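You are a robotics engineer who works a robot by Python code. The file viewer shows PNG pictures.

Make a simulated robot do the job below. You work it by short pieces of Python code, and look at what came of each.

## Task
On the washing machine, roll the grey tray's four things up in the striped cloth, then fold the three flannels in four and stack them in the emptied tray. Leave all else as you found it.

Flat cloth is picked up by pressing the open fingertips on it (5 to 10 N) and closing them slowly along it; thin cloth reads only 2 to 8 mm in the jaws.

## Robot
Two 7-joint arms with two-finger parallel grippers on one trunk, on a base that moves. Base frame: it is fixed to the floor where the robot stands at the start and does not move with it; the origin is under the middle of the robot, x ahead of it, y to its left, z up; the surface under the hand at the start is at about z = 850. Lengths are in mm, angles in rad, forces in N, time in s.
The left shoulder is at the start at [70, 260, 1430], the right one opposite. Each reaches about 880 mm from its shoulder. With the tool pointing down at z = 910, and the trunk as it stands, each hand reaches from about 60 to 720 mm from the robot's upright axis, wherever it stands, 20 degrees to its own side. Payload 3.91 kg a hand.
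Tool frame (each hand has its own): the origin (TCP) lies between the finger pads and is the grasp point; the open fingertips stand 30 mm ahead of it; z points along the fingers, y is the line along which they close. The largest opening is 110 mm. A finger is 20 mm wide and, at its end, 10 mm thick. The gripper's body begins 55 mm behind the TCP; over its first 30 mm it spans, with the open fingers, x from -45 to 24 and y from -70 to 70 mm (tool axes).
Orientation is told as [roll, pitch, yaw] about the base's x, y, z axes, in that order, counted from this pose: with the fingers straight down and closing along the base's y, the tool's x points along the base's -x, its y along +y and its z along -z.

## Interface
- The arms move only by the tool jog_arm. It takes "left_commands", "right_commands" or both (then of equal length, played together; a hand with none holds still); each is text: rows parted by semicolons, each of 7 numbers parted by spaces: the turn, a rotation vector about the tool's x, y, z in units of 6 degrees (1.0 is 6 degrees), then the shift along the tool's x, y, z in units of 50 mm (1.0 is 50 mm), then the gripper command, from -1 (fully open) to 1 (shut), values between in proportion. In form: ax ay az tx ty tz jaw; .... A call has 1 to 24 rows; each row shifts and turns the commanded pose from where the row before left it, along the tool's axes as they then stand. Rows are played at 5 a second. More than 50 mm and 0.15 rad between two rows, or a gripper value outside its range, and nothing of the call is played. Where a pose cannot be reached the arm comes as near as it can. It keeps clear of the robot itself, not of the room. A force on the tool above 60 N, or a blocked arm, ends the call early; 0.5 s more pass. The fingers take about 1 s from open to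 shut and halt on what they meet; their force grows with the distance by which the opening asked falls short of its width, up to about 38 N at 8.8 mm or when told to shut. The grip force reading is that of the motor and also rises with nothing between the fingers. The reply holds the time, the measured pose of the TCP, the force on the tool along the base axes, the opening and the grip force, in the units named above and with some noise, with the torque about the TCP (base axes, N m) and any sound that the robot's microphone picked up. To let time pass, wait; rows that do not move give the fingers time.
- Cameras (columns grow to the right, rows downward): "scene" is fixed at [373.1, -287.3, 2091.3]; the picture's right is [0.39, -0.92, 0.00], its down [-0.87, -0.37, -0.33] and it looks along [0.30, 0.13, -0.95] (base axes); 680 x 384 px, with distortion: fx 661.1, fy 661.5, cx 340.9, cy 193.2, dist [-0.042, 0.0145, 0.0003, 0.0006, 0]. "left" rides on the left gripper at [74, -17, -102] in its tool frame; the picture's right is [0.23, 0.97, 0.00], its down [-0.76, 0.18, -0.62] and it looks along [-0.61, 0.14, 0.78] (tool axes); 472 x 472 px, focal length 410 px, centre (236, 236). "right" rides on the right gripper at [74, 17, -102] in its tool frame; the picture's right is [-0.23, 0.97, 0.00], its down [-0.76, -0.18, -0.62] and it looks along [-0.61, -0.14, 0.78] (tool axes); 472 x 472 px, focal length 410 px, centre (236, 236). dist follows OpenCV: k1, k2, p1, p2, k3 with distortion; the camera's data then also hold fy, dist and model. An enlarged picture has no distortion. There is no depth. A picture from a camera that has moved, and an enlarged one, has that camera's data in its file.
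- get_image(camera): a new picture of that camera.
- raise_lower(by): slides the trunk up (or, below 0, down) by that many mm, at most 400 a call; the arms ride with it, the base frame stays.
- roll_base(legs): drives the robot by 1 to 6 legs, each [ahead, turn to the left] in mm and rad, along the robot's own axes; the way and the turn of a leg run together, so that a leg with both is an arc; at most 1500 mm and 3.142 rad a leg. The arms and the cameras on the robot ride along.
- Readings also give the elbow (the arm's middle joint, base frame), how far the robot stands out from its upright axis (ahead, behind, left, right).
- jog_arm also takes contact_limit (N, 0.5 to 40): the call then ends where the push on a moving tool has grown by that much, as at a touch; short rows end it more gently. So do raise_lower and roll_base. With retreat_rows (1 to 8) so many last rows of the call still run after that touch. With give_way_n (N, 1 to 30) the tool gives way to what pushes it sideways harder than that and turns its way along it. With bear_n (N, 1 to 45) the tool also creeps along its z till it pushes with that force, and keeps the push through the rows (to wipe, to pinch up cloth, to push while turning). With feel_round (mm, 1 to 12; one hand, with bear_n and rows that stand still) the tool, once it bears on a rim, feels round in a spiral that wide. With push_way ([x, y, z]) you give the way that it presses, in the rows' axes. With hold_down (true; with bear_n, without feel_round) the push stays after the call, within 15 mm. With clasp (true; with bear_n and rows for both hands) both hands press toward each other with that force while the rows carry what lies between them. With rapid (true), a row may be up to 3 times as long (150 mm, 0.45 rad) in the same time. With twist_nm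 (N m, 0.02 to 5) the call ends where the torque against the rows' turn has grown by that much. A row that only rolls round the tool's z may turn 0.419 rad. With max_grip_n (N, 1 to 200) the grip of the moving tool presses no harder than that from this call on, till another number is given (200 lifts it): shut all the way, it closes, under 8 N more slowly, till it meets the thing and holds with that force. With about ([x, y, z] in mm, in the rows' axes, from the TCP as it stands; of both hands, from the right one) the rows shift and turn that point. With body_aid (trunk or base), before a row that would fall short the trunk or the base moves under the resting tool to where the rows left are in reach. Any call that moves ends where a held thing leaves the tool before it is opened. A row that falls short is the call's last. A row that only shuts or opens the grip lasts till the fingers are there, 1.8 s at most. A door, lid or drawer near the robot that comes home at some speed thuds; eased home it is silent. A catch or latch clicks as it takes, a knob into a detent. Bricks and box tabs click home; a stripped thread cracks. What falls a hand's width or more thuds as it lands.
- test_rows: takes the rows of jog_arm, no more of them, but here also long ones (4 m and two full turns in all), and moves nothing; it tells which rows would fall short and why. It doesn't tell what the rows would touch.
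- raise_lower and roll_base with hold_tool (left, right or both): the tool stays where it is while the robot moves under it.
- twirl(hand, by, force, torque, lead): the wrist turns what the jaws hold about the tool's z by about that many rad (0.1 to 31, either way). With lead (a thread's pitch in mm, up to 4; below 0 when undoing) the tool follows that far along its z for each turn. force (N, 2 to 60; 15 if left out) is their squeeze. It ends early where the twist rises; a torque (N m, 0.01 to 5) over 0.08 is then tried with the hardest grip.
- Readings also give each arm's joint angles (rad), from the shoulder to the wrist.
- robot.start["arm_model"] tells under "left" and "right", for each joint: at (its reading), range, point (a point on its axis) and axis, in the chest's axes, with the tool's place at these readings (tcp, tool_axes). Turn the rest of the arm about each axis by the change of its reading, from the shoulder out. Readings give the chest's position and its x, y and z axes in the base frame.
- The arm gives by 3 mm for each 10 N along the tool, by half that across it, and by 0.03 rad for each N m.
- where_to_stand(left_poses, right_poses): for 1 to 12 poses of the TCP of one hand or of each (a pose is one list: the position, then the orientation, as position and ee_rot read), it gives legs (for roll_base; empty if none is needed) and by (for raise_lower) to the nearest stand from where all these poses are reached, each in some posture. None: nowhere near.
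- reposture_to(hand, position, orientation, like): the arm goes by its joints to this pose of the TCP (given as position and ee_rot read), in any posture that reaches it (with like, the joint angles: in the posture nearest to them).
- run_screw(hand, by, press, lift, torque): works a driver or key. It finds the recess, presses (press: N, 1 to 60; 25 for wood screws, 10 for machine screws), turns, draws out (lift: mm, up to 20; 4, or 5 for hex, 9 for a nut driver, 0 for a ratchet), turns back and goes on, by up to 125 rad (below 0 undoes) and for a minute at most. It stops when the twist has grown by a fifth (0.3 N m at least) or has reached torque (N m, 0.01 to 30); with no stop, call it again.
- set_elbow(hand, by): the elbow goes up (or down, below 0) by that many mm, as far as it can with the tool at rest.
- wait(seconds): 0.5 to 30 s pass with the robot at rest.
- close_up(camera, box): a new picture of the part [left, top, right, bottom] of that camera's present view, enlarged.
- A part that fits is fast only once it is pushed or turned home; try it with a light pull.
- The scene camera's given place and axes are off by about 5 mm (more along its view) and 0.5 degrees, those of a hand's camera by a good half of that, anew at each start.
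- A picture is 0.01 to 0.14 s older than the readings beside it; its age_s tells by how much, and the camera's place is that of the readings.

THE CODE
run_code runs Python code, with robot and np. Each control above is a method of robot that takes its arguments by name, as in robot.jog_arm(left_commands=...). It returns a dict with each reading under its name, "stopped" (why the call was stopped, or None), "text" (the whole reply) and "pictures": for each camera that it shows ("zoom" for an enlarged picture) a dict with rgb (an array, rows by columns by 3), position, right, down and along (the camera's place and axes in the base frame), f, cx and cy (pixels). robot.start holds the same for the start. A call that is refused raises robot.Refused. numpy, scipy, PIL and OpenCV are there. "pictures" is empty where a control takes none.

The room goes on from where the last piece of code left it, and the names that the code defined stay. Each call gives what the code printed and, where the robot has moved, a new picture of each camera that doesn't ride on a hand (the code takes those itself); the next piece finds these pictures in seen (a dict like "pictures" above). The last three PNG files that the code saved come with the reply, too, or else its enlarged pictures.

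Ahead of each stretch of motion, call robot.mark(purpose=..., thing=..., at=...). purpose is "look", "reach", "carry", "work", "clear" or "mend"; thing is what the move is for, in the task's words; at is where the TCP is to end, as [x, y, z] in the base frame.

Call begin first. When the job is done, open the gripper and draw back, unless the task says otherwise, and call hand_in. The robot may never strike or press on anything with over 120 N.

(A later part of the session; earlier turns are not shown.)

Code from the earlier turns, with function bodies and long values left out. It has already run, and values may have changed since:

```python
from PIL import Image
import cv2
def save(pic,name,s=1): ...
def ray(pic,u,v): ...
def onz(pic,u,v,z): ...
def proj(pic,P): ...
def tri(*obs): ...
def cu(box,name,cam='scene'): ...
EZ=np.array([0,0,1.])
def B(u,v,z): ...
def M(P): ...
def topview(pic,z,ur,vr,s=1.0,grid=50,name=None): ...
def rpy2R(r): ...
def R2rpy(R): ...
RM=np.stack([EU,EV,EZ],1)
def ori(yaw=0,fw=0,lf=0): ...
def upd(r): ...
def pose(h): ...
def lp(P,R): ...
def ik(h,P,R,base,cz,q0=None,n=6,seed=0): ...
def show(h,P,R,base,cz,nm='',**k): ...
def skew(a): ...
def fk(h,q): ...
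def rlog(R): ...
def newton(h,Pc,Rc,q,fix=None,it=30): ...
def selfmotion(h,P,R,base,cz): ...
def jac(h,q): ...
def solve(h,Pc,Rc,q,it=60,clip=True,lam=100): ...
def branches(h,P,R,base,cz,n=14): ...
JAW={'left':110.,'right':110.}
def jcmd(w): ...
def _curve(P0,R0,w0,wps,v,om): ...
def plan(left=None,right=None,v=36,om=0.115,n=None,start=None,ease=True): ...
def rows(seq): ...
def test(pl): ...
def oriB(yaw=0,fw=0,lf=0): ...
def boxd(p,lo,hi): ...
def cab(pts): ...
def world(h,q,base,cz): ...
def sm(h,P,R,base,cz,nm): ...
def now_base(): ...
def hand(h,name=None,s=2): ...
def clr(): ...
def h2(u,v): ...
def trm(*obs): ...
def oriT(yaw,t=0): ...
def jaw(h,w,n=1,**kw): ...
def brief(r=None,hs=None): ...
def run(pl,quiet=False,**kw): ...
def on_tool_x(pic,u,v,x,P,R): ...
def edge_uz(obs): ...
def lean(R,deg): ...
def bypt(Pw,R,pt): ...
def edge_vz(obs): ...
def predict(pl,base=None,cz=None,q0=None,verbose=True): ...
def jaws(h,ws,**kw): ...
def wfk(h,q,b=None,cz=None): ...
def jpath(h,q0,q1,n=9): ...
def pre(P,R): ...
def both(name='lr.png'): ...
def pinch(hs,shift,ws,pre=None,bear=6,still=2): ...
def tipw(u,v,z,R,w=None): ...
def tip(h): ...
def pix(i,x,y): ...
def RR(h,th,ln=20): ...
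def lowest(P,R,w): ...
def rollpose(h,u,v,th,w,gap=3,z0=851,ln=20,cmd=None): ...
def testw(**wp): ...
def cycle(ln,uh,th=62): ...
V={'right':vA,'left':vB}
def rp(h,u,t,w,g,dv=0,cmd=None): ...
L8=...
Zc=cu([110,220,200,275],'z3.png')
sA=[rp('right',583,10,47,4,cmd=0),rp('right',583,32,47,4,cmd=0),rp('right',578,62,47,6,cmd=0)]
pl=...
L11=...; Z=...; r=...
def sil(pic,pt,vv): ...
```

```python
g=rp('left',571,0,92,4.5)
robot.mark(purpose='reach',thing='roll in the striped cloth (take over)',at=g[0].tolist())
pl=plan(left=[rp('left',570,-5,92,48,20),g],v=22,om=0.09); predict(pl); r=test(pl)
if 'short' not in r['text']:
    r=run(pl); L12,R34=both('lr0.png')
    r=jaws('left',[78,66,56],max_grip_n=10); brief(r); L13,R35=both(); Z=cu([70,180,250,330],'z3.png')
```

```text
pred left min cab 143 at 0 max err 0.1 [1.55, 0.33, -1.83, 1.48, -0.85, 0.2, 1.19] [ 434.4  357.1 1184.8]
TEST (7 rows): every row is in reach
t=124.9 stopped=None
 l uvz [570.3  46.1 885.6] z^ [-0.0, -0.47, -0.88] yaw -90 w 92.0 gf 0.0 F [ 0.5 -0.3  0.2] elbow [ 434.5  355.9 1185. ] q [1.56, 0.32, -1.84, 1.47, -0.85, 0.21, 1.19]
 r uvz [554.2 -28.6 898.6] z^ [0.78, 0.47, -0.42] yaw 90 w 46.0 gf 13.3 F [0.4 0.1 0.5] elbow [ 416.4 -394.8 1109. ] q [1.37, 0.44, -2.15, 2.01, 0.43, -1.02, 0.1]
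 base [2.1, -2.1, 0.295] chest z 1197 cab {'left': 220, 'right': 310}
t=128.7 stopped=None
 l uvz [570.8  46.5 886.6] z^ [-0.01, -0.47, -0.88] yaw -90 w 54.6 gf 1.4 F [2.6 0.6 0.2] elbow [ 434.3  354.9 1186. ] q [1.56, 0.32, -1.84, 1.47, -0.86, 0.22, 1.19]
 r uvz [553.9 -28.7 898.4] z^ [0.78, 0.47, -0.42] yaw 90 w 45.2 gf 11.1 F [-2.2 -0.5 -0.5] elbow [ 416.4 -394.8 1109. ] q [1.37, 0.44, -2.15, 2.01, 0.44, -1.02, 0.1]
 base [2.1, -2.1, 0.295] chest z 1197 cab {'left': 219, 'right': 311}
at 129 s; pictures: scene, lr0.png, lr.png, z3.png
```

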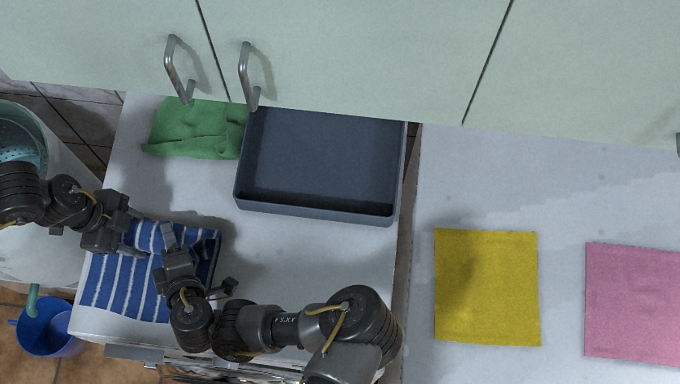

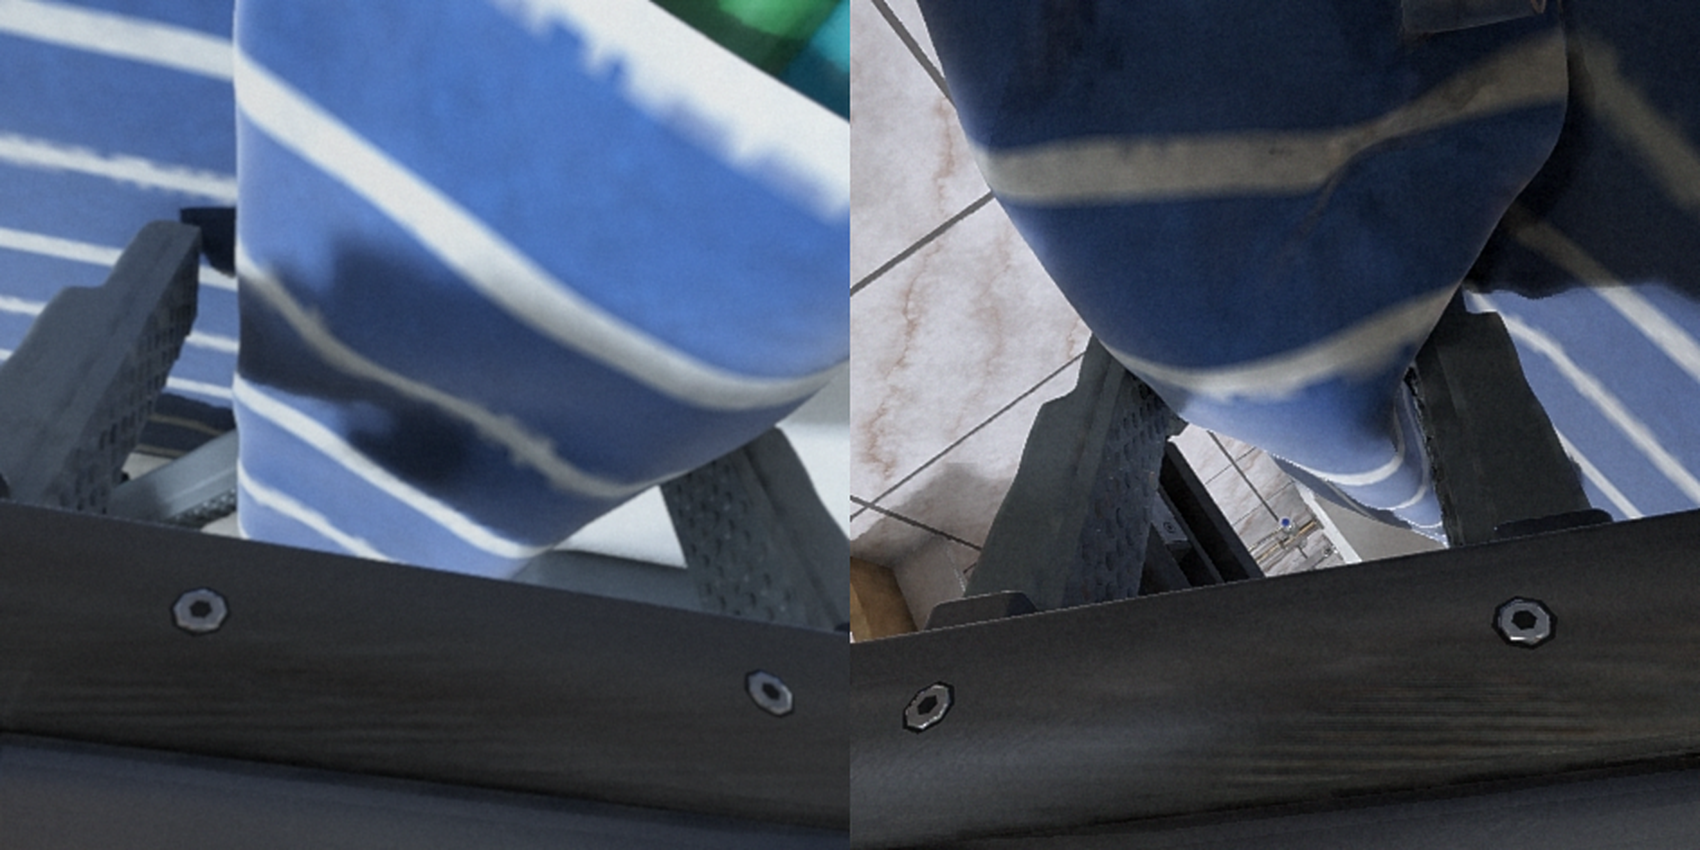

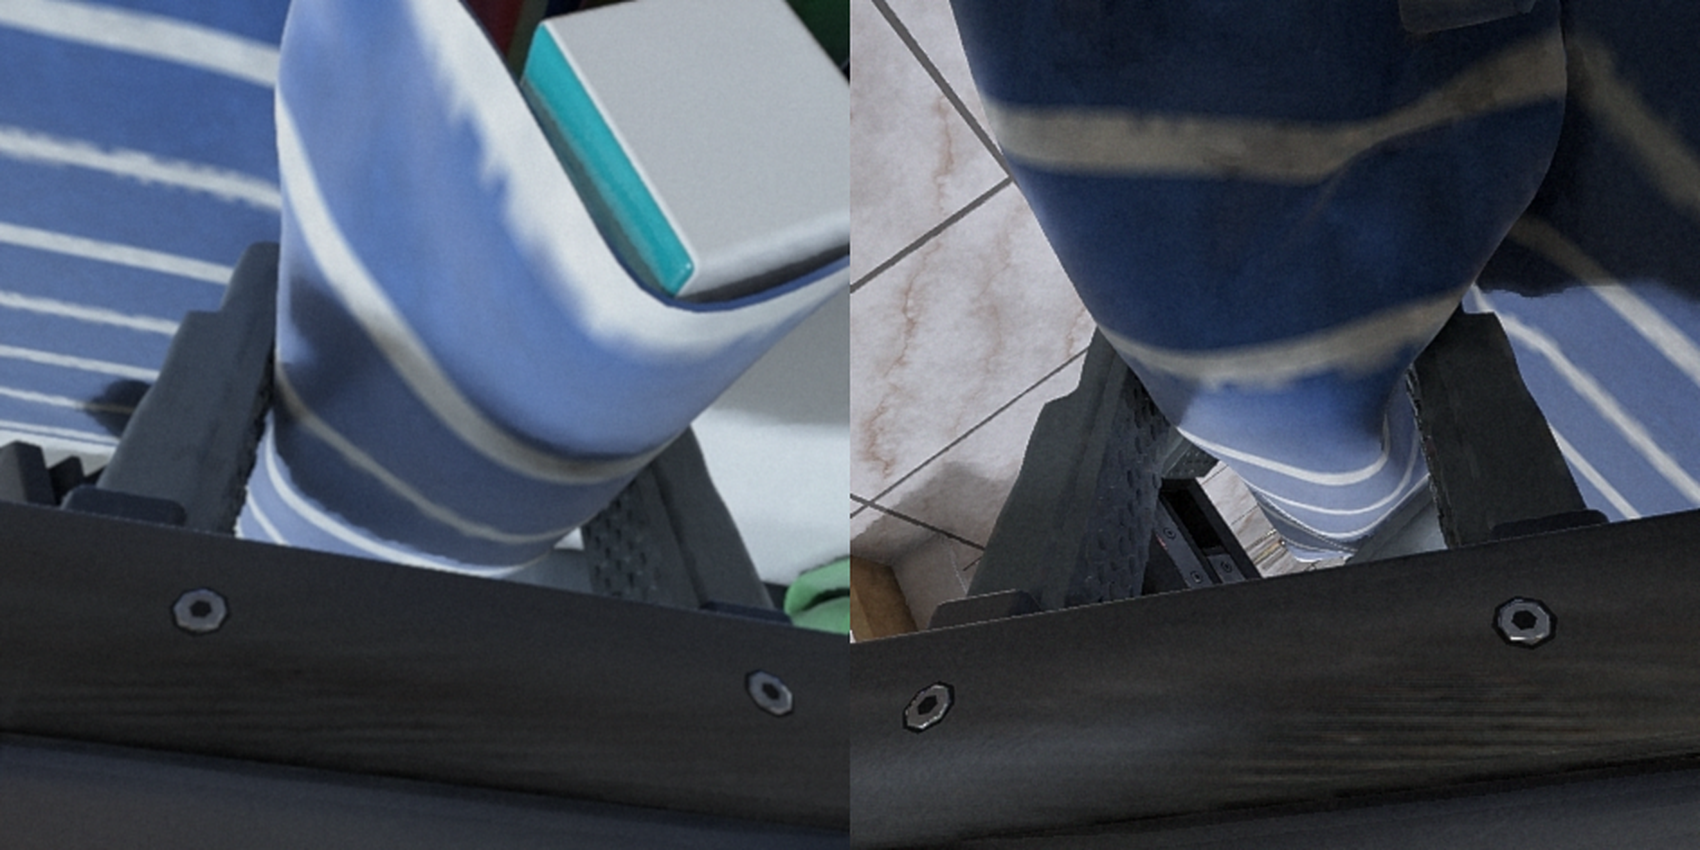

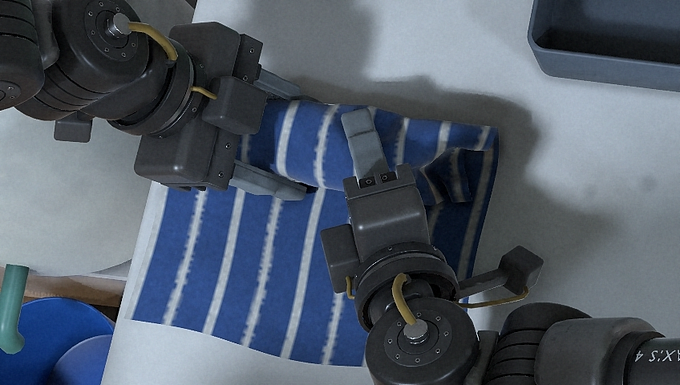

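```python
def pnp_sq(pic,pts,side):
    obj=np.array([[0,0,0],[side,0,0],[side,side,0],[0,side,0]],float)[:len(pts)]
    K=np.array([[pic['f'],0,pic['cx']],[0,pic['f'],pic['cy']],[0,0,1]])
    ok,rv,tv=cv2.solvePnP(obj,np.array(pts,float),K,None,flags=cv2.SOLVEPNP_IPPE)
    Rc=np.stack([pic['right'],pic['down'],pic['along']],1); X=(cv2.Rodrigues(rv)[0]@obj.T+tv).T@Rc.T+pic['position']
    return X@RM
print(M(L13['position']))
for pt in ((545,22),(697,270),(850,215),(780,0),(523,78),(678,295),(450,30),(690,310),(850,265)):
    o,d=ray(L13,*pix(0,*pt)); o=M(o); d=M(d); print(pt,[(o+d*(v-o[1])/d[1]).round() for v in (120,105,90)])
Za=cu([200,0,472,272],'z1.png','left')
topview(Z,900,(480,660),(-160,180),3,grid=20,name='t1.png')
```

```text
[554.2 159.  942.9]
(545, 22) [array([566., 120., 888.]), array([570., 105., 867.]), array([574.,  90., 846.])]
(697, 270) [array([578., 120., 909.]), array([587., 105., 897.]), array([596.,  90., 884.])]
(850, 215) [array([591., 120., 901.]), array([605., 105., 885.]), array([620.,  90., 869.])]
(780, 0) [array([587., 120., 877.]), array([600., 105., 852.]), array([613.,  90., 827.])]
(523, 78) [array([564., 120., 895.]), array([568., 105., 877.]), array([572.,  90., 858.])]
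(678, 295) [array([576., 120., 912.]), array([585., 105., 900.]), array([593.,  90., 888.])]
(450, 30) [array([558., 120., 892.]), array([560., 105., 873.]), array([561.,  90., 853.])]
(690, 310) [array([577., 120., 913.]), array([586., 105., 901.]), array([595.,  90., 890.])]
(850, 265) [array([590., 120., 906.]), array([604., 105., 892.]), array([618.,  90., 877.])]
at 129 s; pictures: z1.png, t1.png
```

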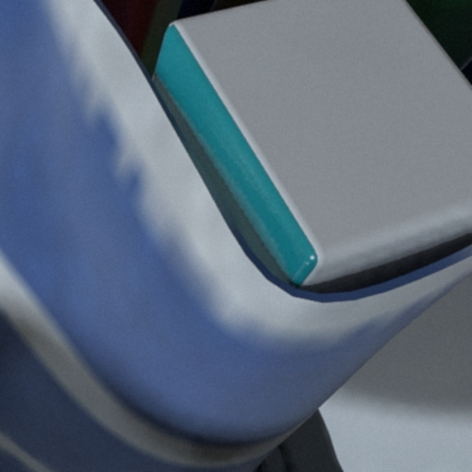

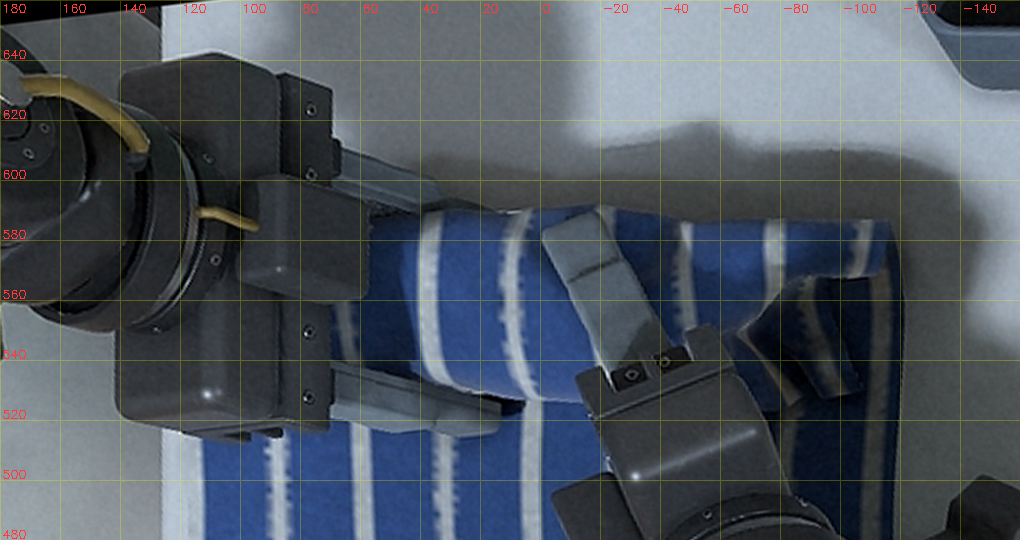

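```python
print('green left end before grip',M(onz(L8,*pix(0,553,97),866)),'comb end',M(onz(L8,*pix(0,482,181),878)))
print('green after right grip',M(onz(Zc,5,150,865)),M(onz(Zc,30,148,865)))
L14=hand('left'); 
Image.fromarray(np.hstack([L12['rgb'],L13['rgb'],L14['rgb']])).resize((1800,600),Image.LANCZOS).save('lr.png')
g_=(np.clip(L14['rgb']/255.,0,1)**0.5*255).astype(np.uint8); Image.fromarray(g_[:200,230:]).resize((968,800),Image.LANCZOS).save('z1.png')
R36=hand('right'); g_=(np.clip(R36['rgb']/255.,0,1)**0.5*255).astype(np.uint8); Image.fromarray(g_).resize((944,944),Image.LANCZOS).save('z2.png')
```

```text
green left end before grip [563.9  96.3 866. ] comb end [555.8  75.9 878. ]
green after right grip [546.4 104.9 865. ] [547.8  98.2 865. ]
at 129 s; pictures: lr.png, z1.png, z2.png
```

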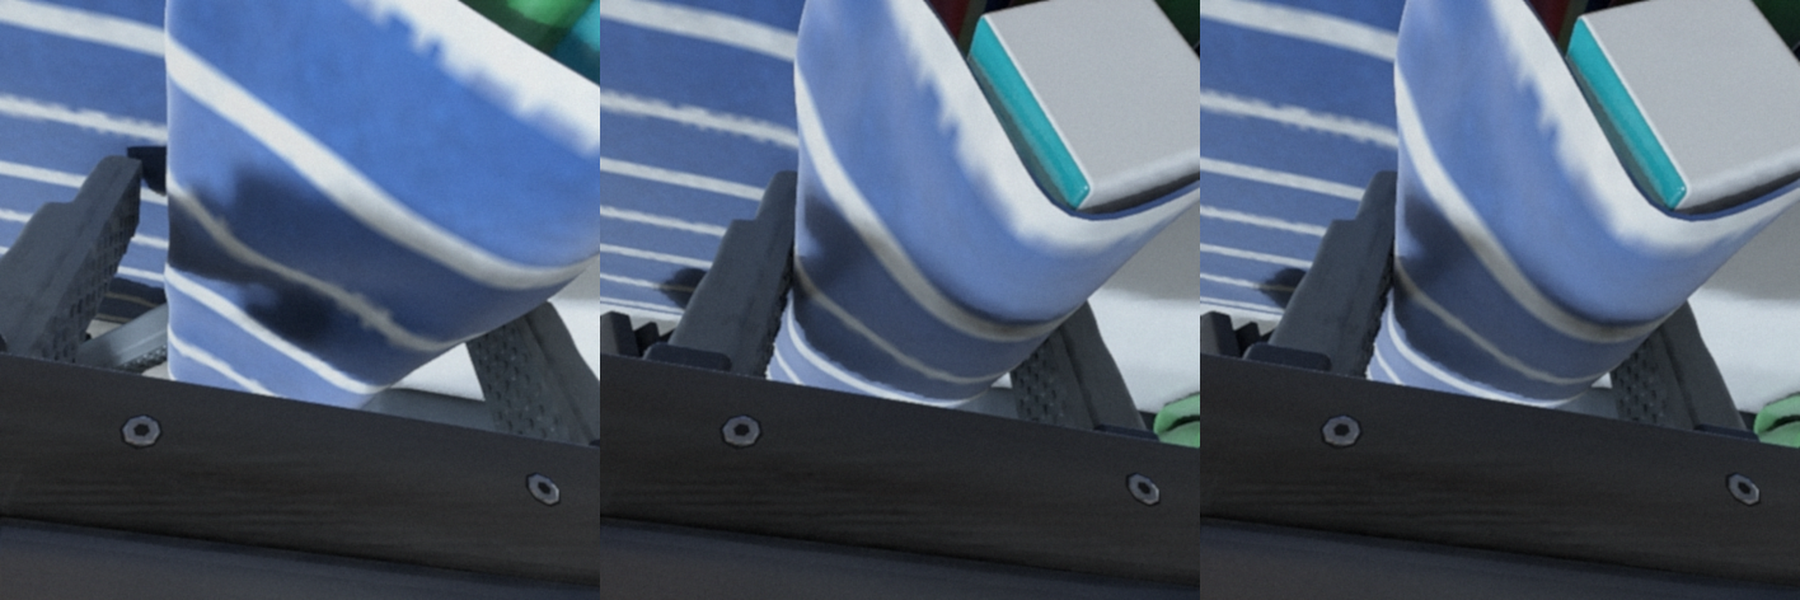

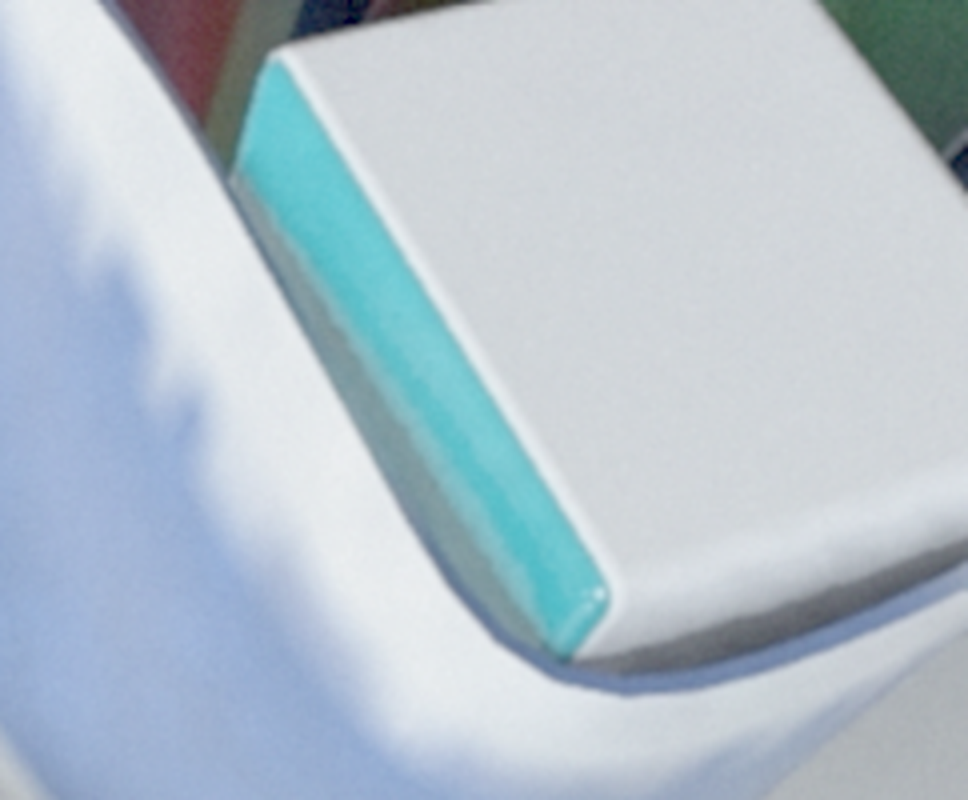

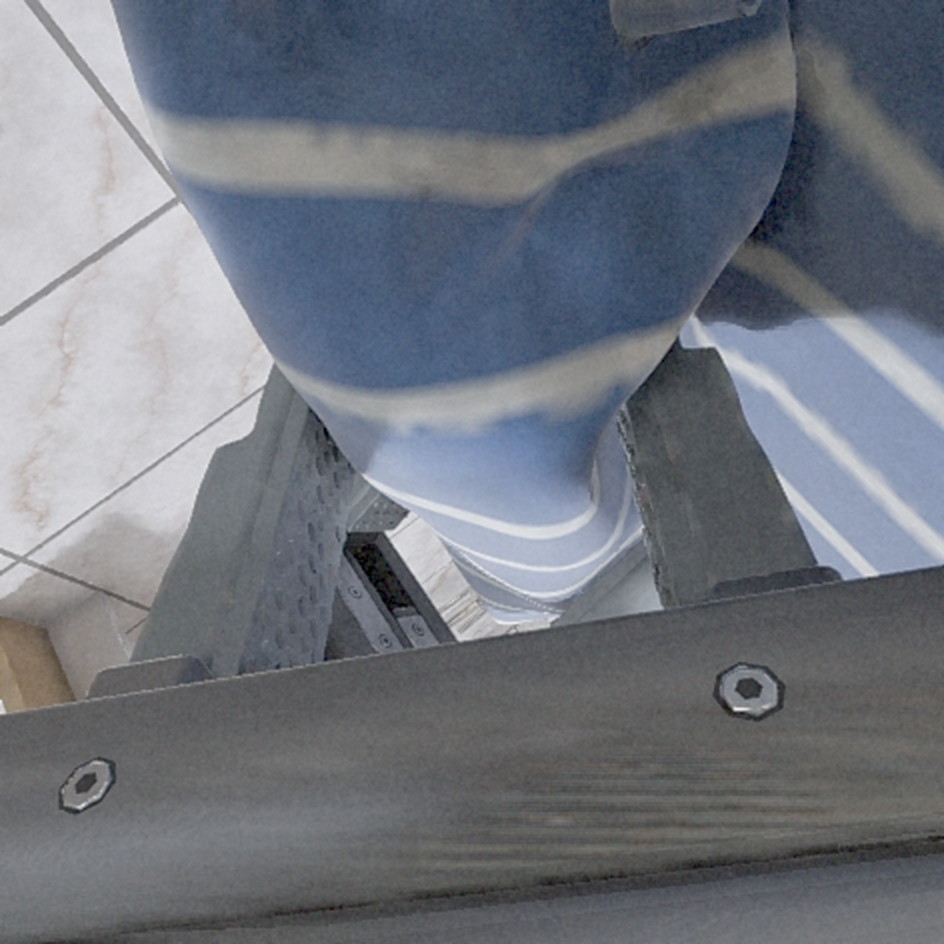

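```python
def away(h,d,w,up=0):
    P,R=pose(h); return (P-d*R[:,2]+up*EZ,R,w)
PL,RL=pose('left')
r=upd(robot.jog_arm(left_commands='0 0 0 0 0 0 1',max_grip_n=6)); JAW['left']=0; brief(r)
robot.mark(purpose='clear',thing='roll in the striped cloth (right hand lets go)',at=away('right',50,58)[0].tolist())
P,R=pose('right')
r=run(plan(right=[(P+2*EZ,R,56)],n=2,ease=False),quiet=True)
r=run(plan(right=[away('right',52,58,2)],v=18)); L15,R37=both(); Z=cu([70,180,250,330],'z3.png')
```

```text
t=129.7 stopped=None
 l uvz [570.7  46.4 886.9] z^ [-0.01, -0.47, -0.88] yaw -90 w 49.5 gf 5.3 F [2.3 0.1 1.2] elbow [ 434.5  355.9 1185. ] q [1.56, 0.32, -1.83, 1.47, -0.86, 0.22, 1.2]
 r uvz [553.4 -29.  898.5] z^ [0.78, 0.47, -0.42] yaw 90 w 45.2 gf 11.4 F [-2.2  0.  -0.8] elbow [ 416.4 -394.8 1108. ] q [1.36, 0.44, -2.15, 2.01, 0.44, -1.02, 0.09]
 base [2.0, -2.1, 0.295] chest z 1197 cab {'left': 218, 'right': 311}
t=132.5 stopped=None
 l uvz [570.4  46.2 886. ] z^ [-0.0, -0.47, -0.88] yaw -90 w 42.5 gf 6.6 F [ 0.9 -0.2 -0.1] elbow [ 434.5  355.9 1185. ] q [1.56, 0.32, -1.84, 1.47, -0.86, 0.22, 1.19]
 r uvz [513.6 -53.5 924.1] z^ [0.78, 0.47, -0.41] yaw 90 w 56.2 gf 0.1 F [0.  0.  0.2] elbow [ 396.7 -426.6 1091. ] q [1.3, 0.53, -2.12, 2.2, 0.66, -1.1, -0.22]
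 base [2.1, -2.1, 0.295] chest z 1198 cab {'left': 219, 'right': 337}
at 132 s; pictures: scene, lr.png, z3.png
```

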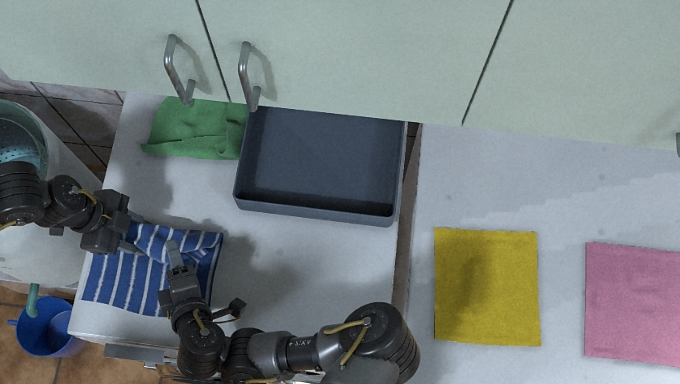

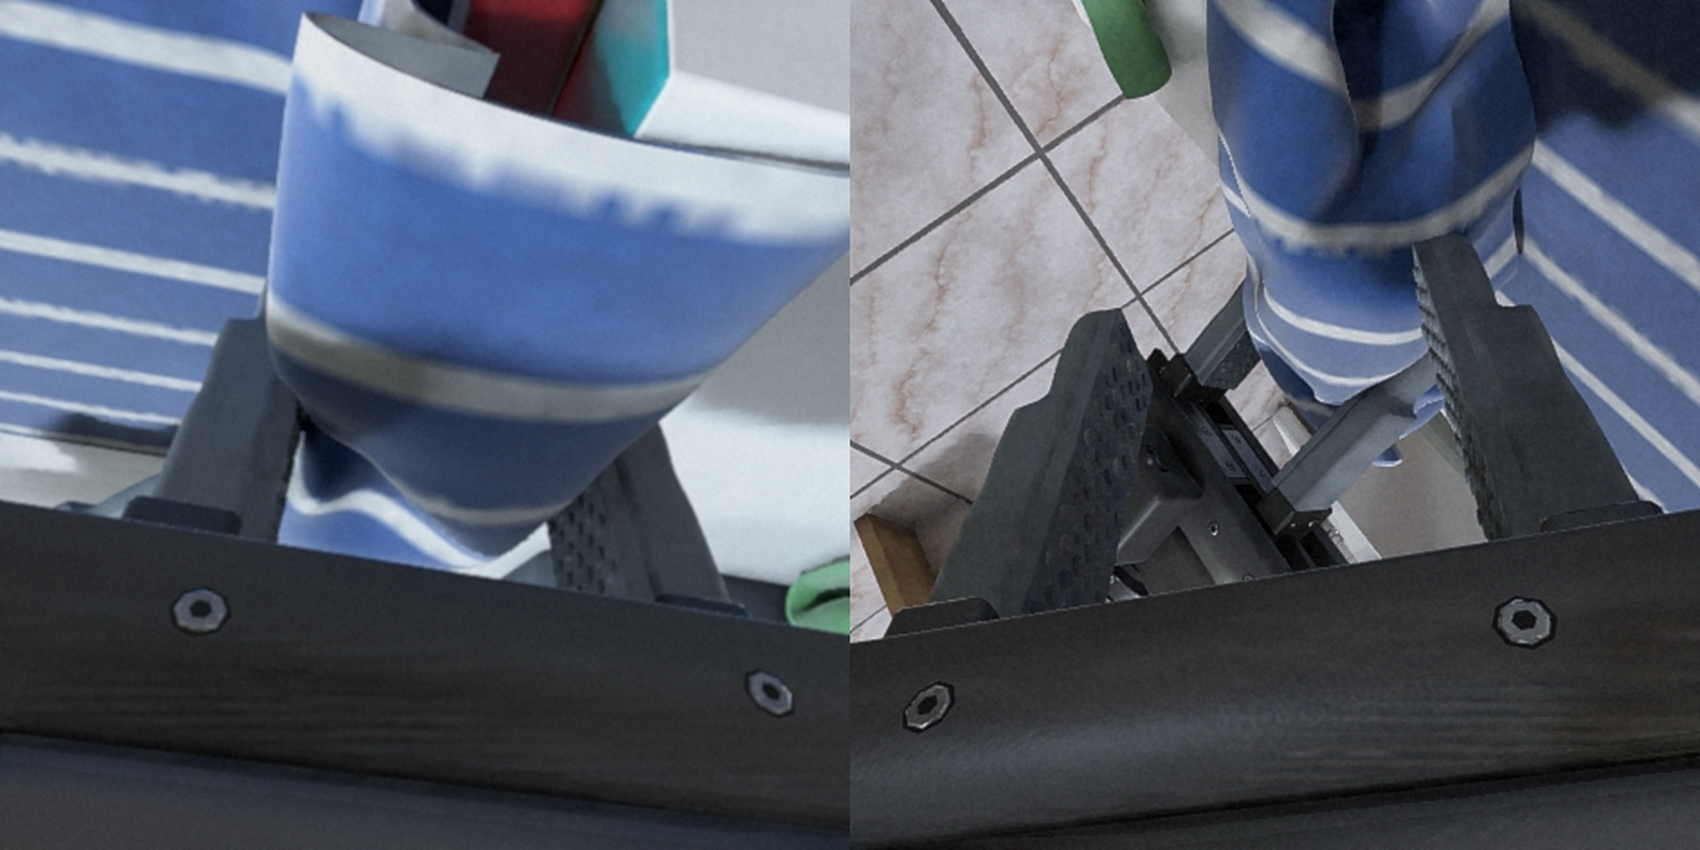

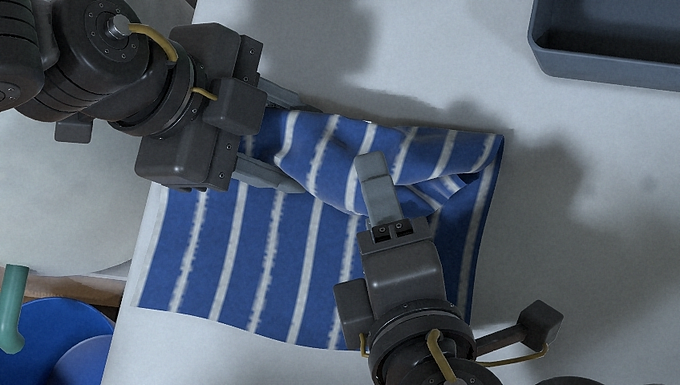

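```python
sB=[rp('left',572,12,43,5,cmd=0),rp('left',575,36,43,4,cmd=0),rp('left',576,64,43,6,cmd=0)]
oA=[rp('right',528,42,66,45,36),rp('right',545,20,80,60,36),rp('right',562,0,92,64,30)]
robot.mark(purpose='work',thing='roll the things up in the striped cloth',at=sB[-1][0].tolist())
pl=plan(left=sB,right=oA,v=20,om=0.09); predict(pl); r=test(pl)
if 'short' not in r['text']:
    r=run(pl); L16,R38=both(); Z=cu([70,180,250,330],'z3.png')
```

```text
pred left min cab 221 at 0 max err 0.2 [1.26, 0.51, -2.05, 2.03, 0.5, -0.98, -0.1] [ 389.9  421.7 1080. ]
pred right min cab 175 at 16 max err 0.3 [1.84, 0.35, -2.14, 1.66, -0.59, 0.32, 1.43] [ 431.  -362.8 1279.7]
TEST (16 rows): every row is in reach
t=136.1 stopped=None
 l uvz [552.5  47.8 902.7] z^ [0.79, -0.47, -0.39] yaw -90 w 42.9 gf 6.6 F [ 0.7 -1.2 -2.2] elbow [ 391.2  421.6 1082. ] q [1.27, 0.5, -2.05, 2.02, 0.49, -0.98, -0.09]
 r uvz [561.6 -58.6 945.7] z^ [-0.0, 0.47, -0.88] yaw 90 w 92.0 gf 0.0 F [-0.2  0.2  0.3] elbow [ 429.  -362.1 1279. ] q [1.84, 0.35, -2.13, 1.65, -0.59, 0.33, 1.42]
 base [2.1, -2.1, 0.295] chest z 1198 cab {'left': 420, 'right': 175}
at 137 s; pictures: scene, lr.png, z3.png
```

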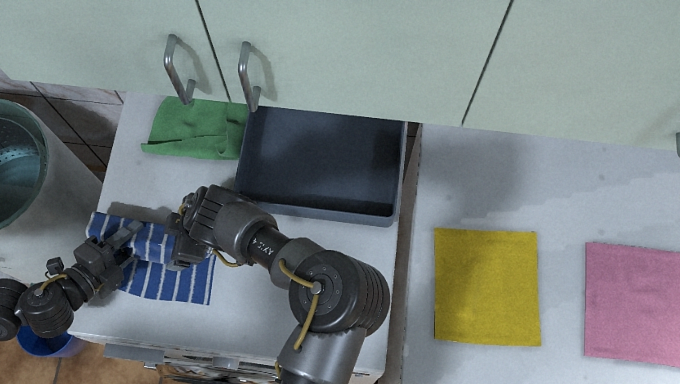

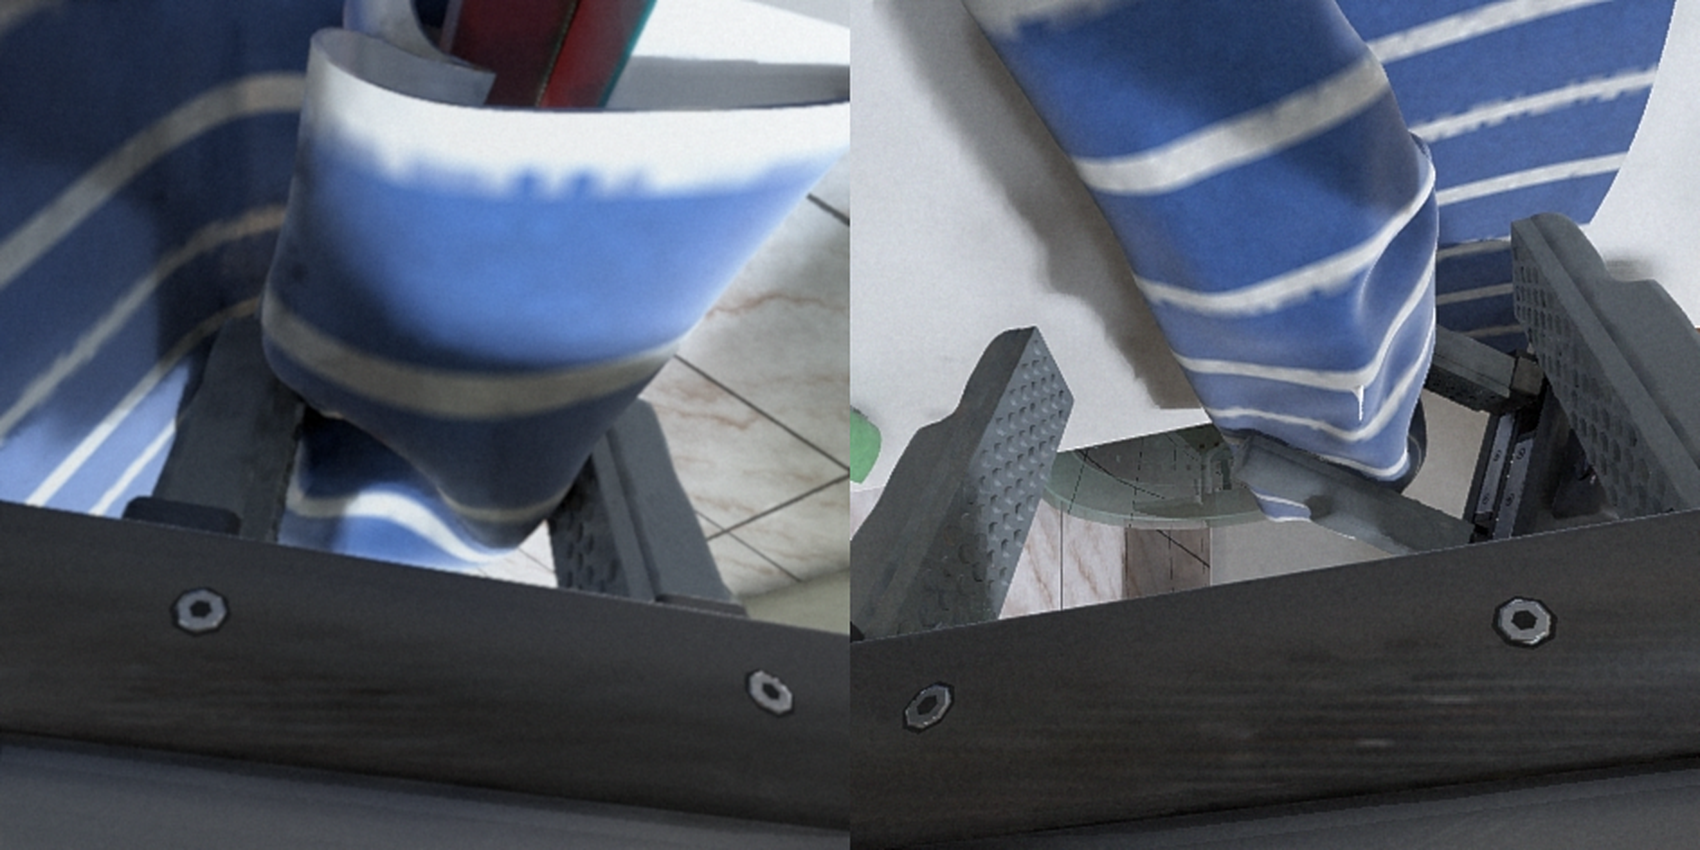

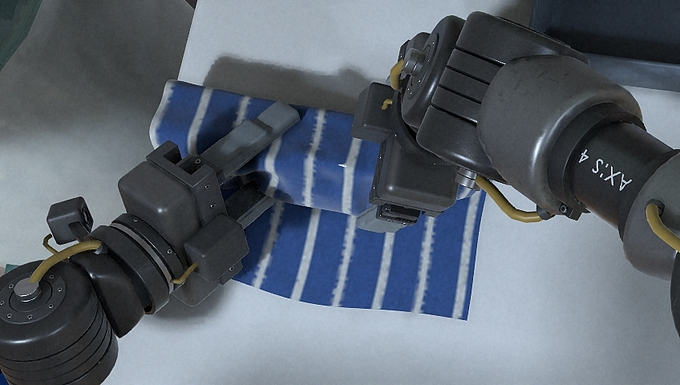

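```python
a=topview(Z,851,(420,660),(-160,180),2.5,grid=20); c=topview(Z,895,(420,660),(-160,180),2.5,grid=20); Image.fromarray(np.hstack([a,c])).save('t1.png')
print('poke',trm((Z,343,165),(R38,*pix(1,1361,392))))
for nm,pt in (('near',(1436,230)),('near2',(1380,70)),('far',(1140,290)),('far2',(1070,160))):
    o,d=sil(R38,pix(1,*pt),0); print(nm,[ (o+d*(z-o[2])/d[2]).round() for z in (900,880,865)])
for pt in ((655,0),(600,105),(850,28),(775,0),(463,0),(440,45),(325,30),(490,72)):
    o,d=ray(L16,*pix(0,*pt)); o=M(o); d=M(d); print(pt,[(o+d*(v-o[1])/d[1]).round() for v in (135,120,105)])
print(M(L16['position']))
Za=cu([150,0,472,150],'z1.png','left')
```

```text
poke (array([543.6, -17.3, 927. ]), array([4.7, 4.7]))
near [array([525., -33., 900.]), array([521.,  -6., 880.]), array([519.,  15., 865.])]
near2 [array([534., -80., 900.]), array([532., -61., 880.]), array([531., -48., 865.])]
far [array([594., -35., 900.]), array([604.,  -8., 880.]), array([611.,  12., 865.])]
far2 [array([591., -77., 900.]), array([600., -58., 880.]), array([607., -44., 865.])]
(655, 0) [array([536., 135., 907.]), array([560., 120., 904.]), array([585., 105., 902.])]
(600, 105) [array([526., 135., 908.]), array([545., 120., 906.]), array([564., 105., 904.])]
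(850, 28) [array([543., 135., 917.]), array([572., 120., 921.]), array([601., 105., 924.])]
(775, 0) [array([541., 135., 913.]), array([570., 120., 913.]), array([598., 105., 914.])]
(463, 0) [array([527., 135., 900.]), array([547., 120., 892.]), array([566., 105., 885.])]
(440, 45) [array([524., 135., 900.]), array([541., 120., 893.]), array([559., 105., 887.])]
(325, 30) [array([520., 135., 896.]), array([536., 120., 886.]), array([551., 105., 877.])]
(490, 72) [array([524., 135., 903.]), array([542., 120., 898.]), array([559., 105., 893.])]
[494.1 160.3 912.1]
at 139 s; pictures: t1.png, z1.png
```

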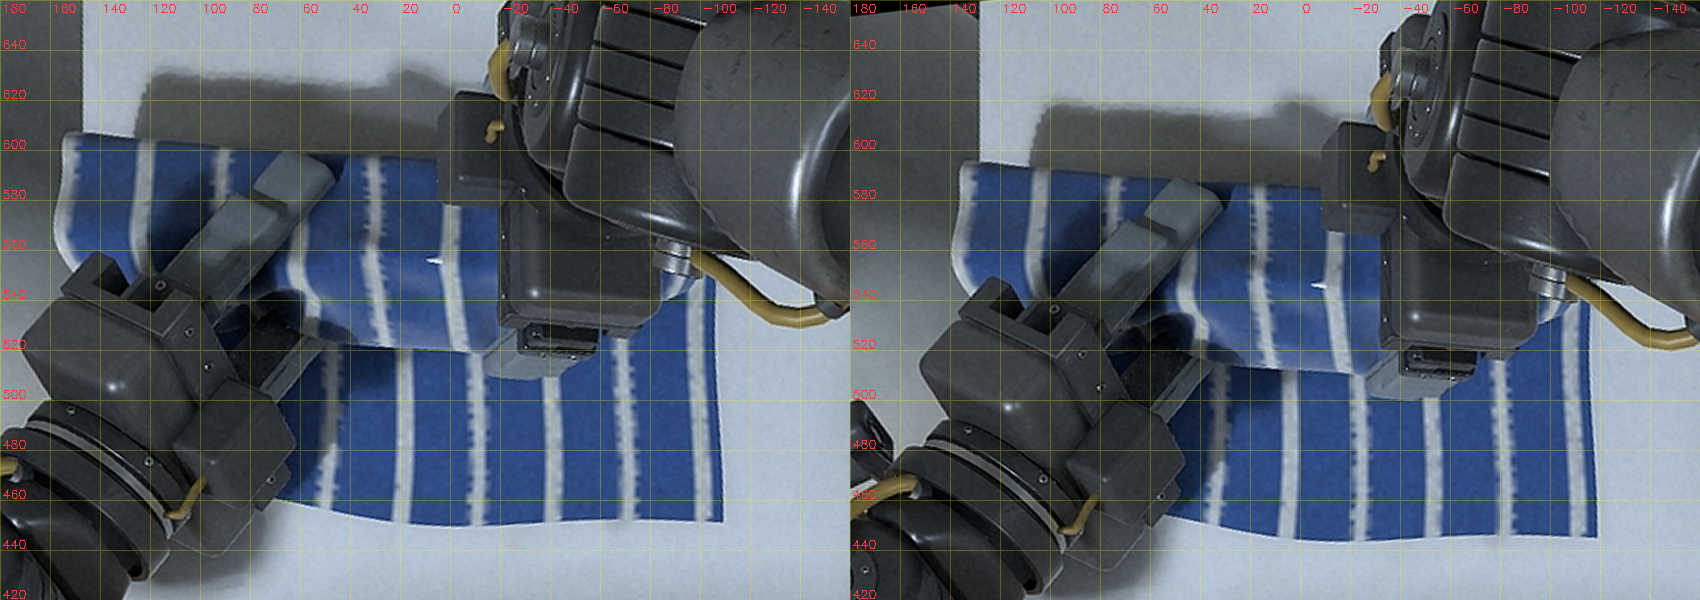

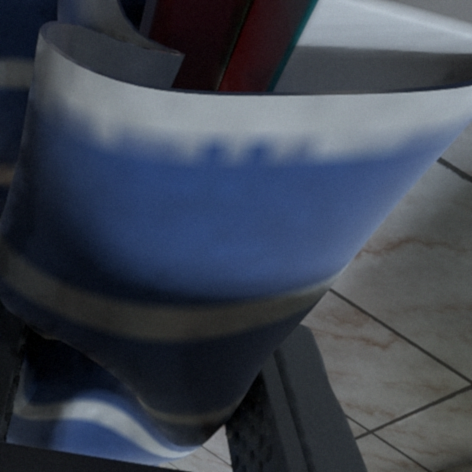

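```python
V['right']=2
g0=rp('right',562,-4,94,4); g1=rp('right',561,-8,66,3)
robot.mark(purpose='reach',thing='roll in the striped cloth (take over)',at=g1[0].tolist())
pl=plan(right=[rp('right',562,-2,94,45,18),g0],v=22,om=0.09); predict(pl); r=test(pl)
if 'short' not in r['text']:
    r=run(pl); L17,R39=both('lr0.png')
    r=run(plan(right=[g1],n=4,ease=False)); L18,R40=both(); Z=cu([70,180,250,330],'z3.png')
```

```text
pred right min cab 175 at 0 max err 0.2 [1.71, 0.21, -2.14, 1.48, -0.57, 0.35, 1.44] [ 449.1 -311.3 1233.2]
TEST (5 rows): every row is in reach
t=140.9 stopped=None
 l uvz [552.4  47.4 902.9] z^ [0.79, -0.47, -0.39] yaw -90 w 42.9 gf 6.0 F [ 0.6 -1.2 -2.3] elbow [ 391.2  421.6 1082. ] q [1.27, 0.5, -2.05, 2.02, 0.49, -0.98, -0.09]
 r uvz [564.3 -12.3 890.2] z^ [-0.06, 0.47, -0.88] yaw 90 w 92.0 gf 0.1 F [ 0.1 -0.1  0.2] elbow [ 447.2 -310.1 1235. ] q [1.71, 0.21, -2.14, 1.48, -0.56, 0.35, 1.44]
 base [2.0, -2.1, 0.295] chest z 1198 cab {'left': 420, 'right': 199}
t=143.2 stopped=None
 l uvz [552.7  47.6 902.7] z^ [0.79, -0.47, -0.39] yaw -90 w 42.5 gf 6.8 F [ 0.7 -1.2 -2.2] elbow [ 391.2  421.6 1082. ] q [1.27, 0.5, -2.05, 2.02, 0.49, -0.98, -0.09]
 r uvz [564.8 -11.8 890.2] z^ [-0.12, 0.47, -0.88] yaw 90 w 71.0 gf 0.0 F [ 0.1 -0.   0. ] elbow [ 448.2 -303.1 1231. ] q [1.7, 0.2, -2.14, 1.42, -0.58, 0.45, 1.44]
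 base [2.1, -2.1, 0.295] chest z 1198 cab {'left': 420, 'right': 199}
at 144 s; pictures: scene, lr0.png, lr.png, z3.png
```

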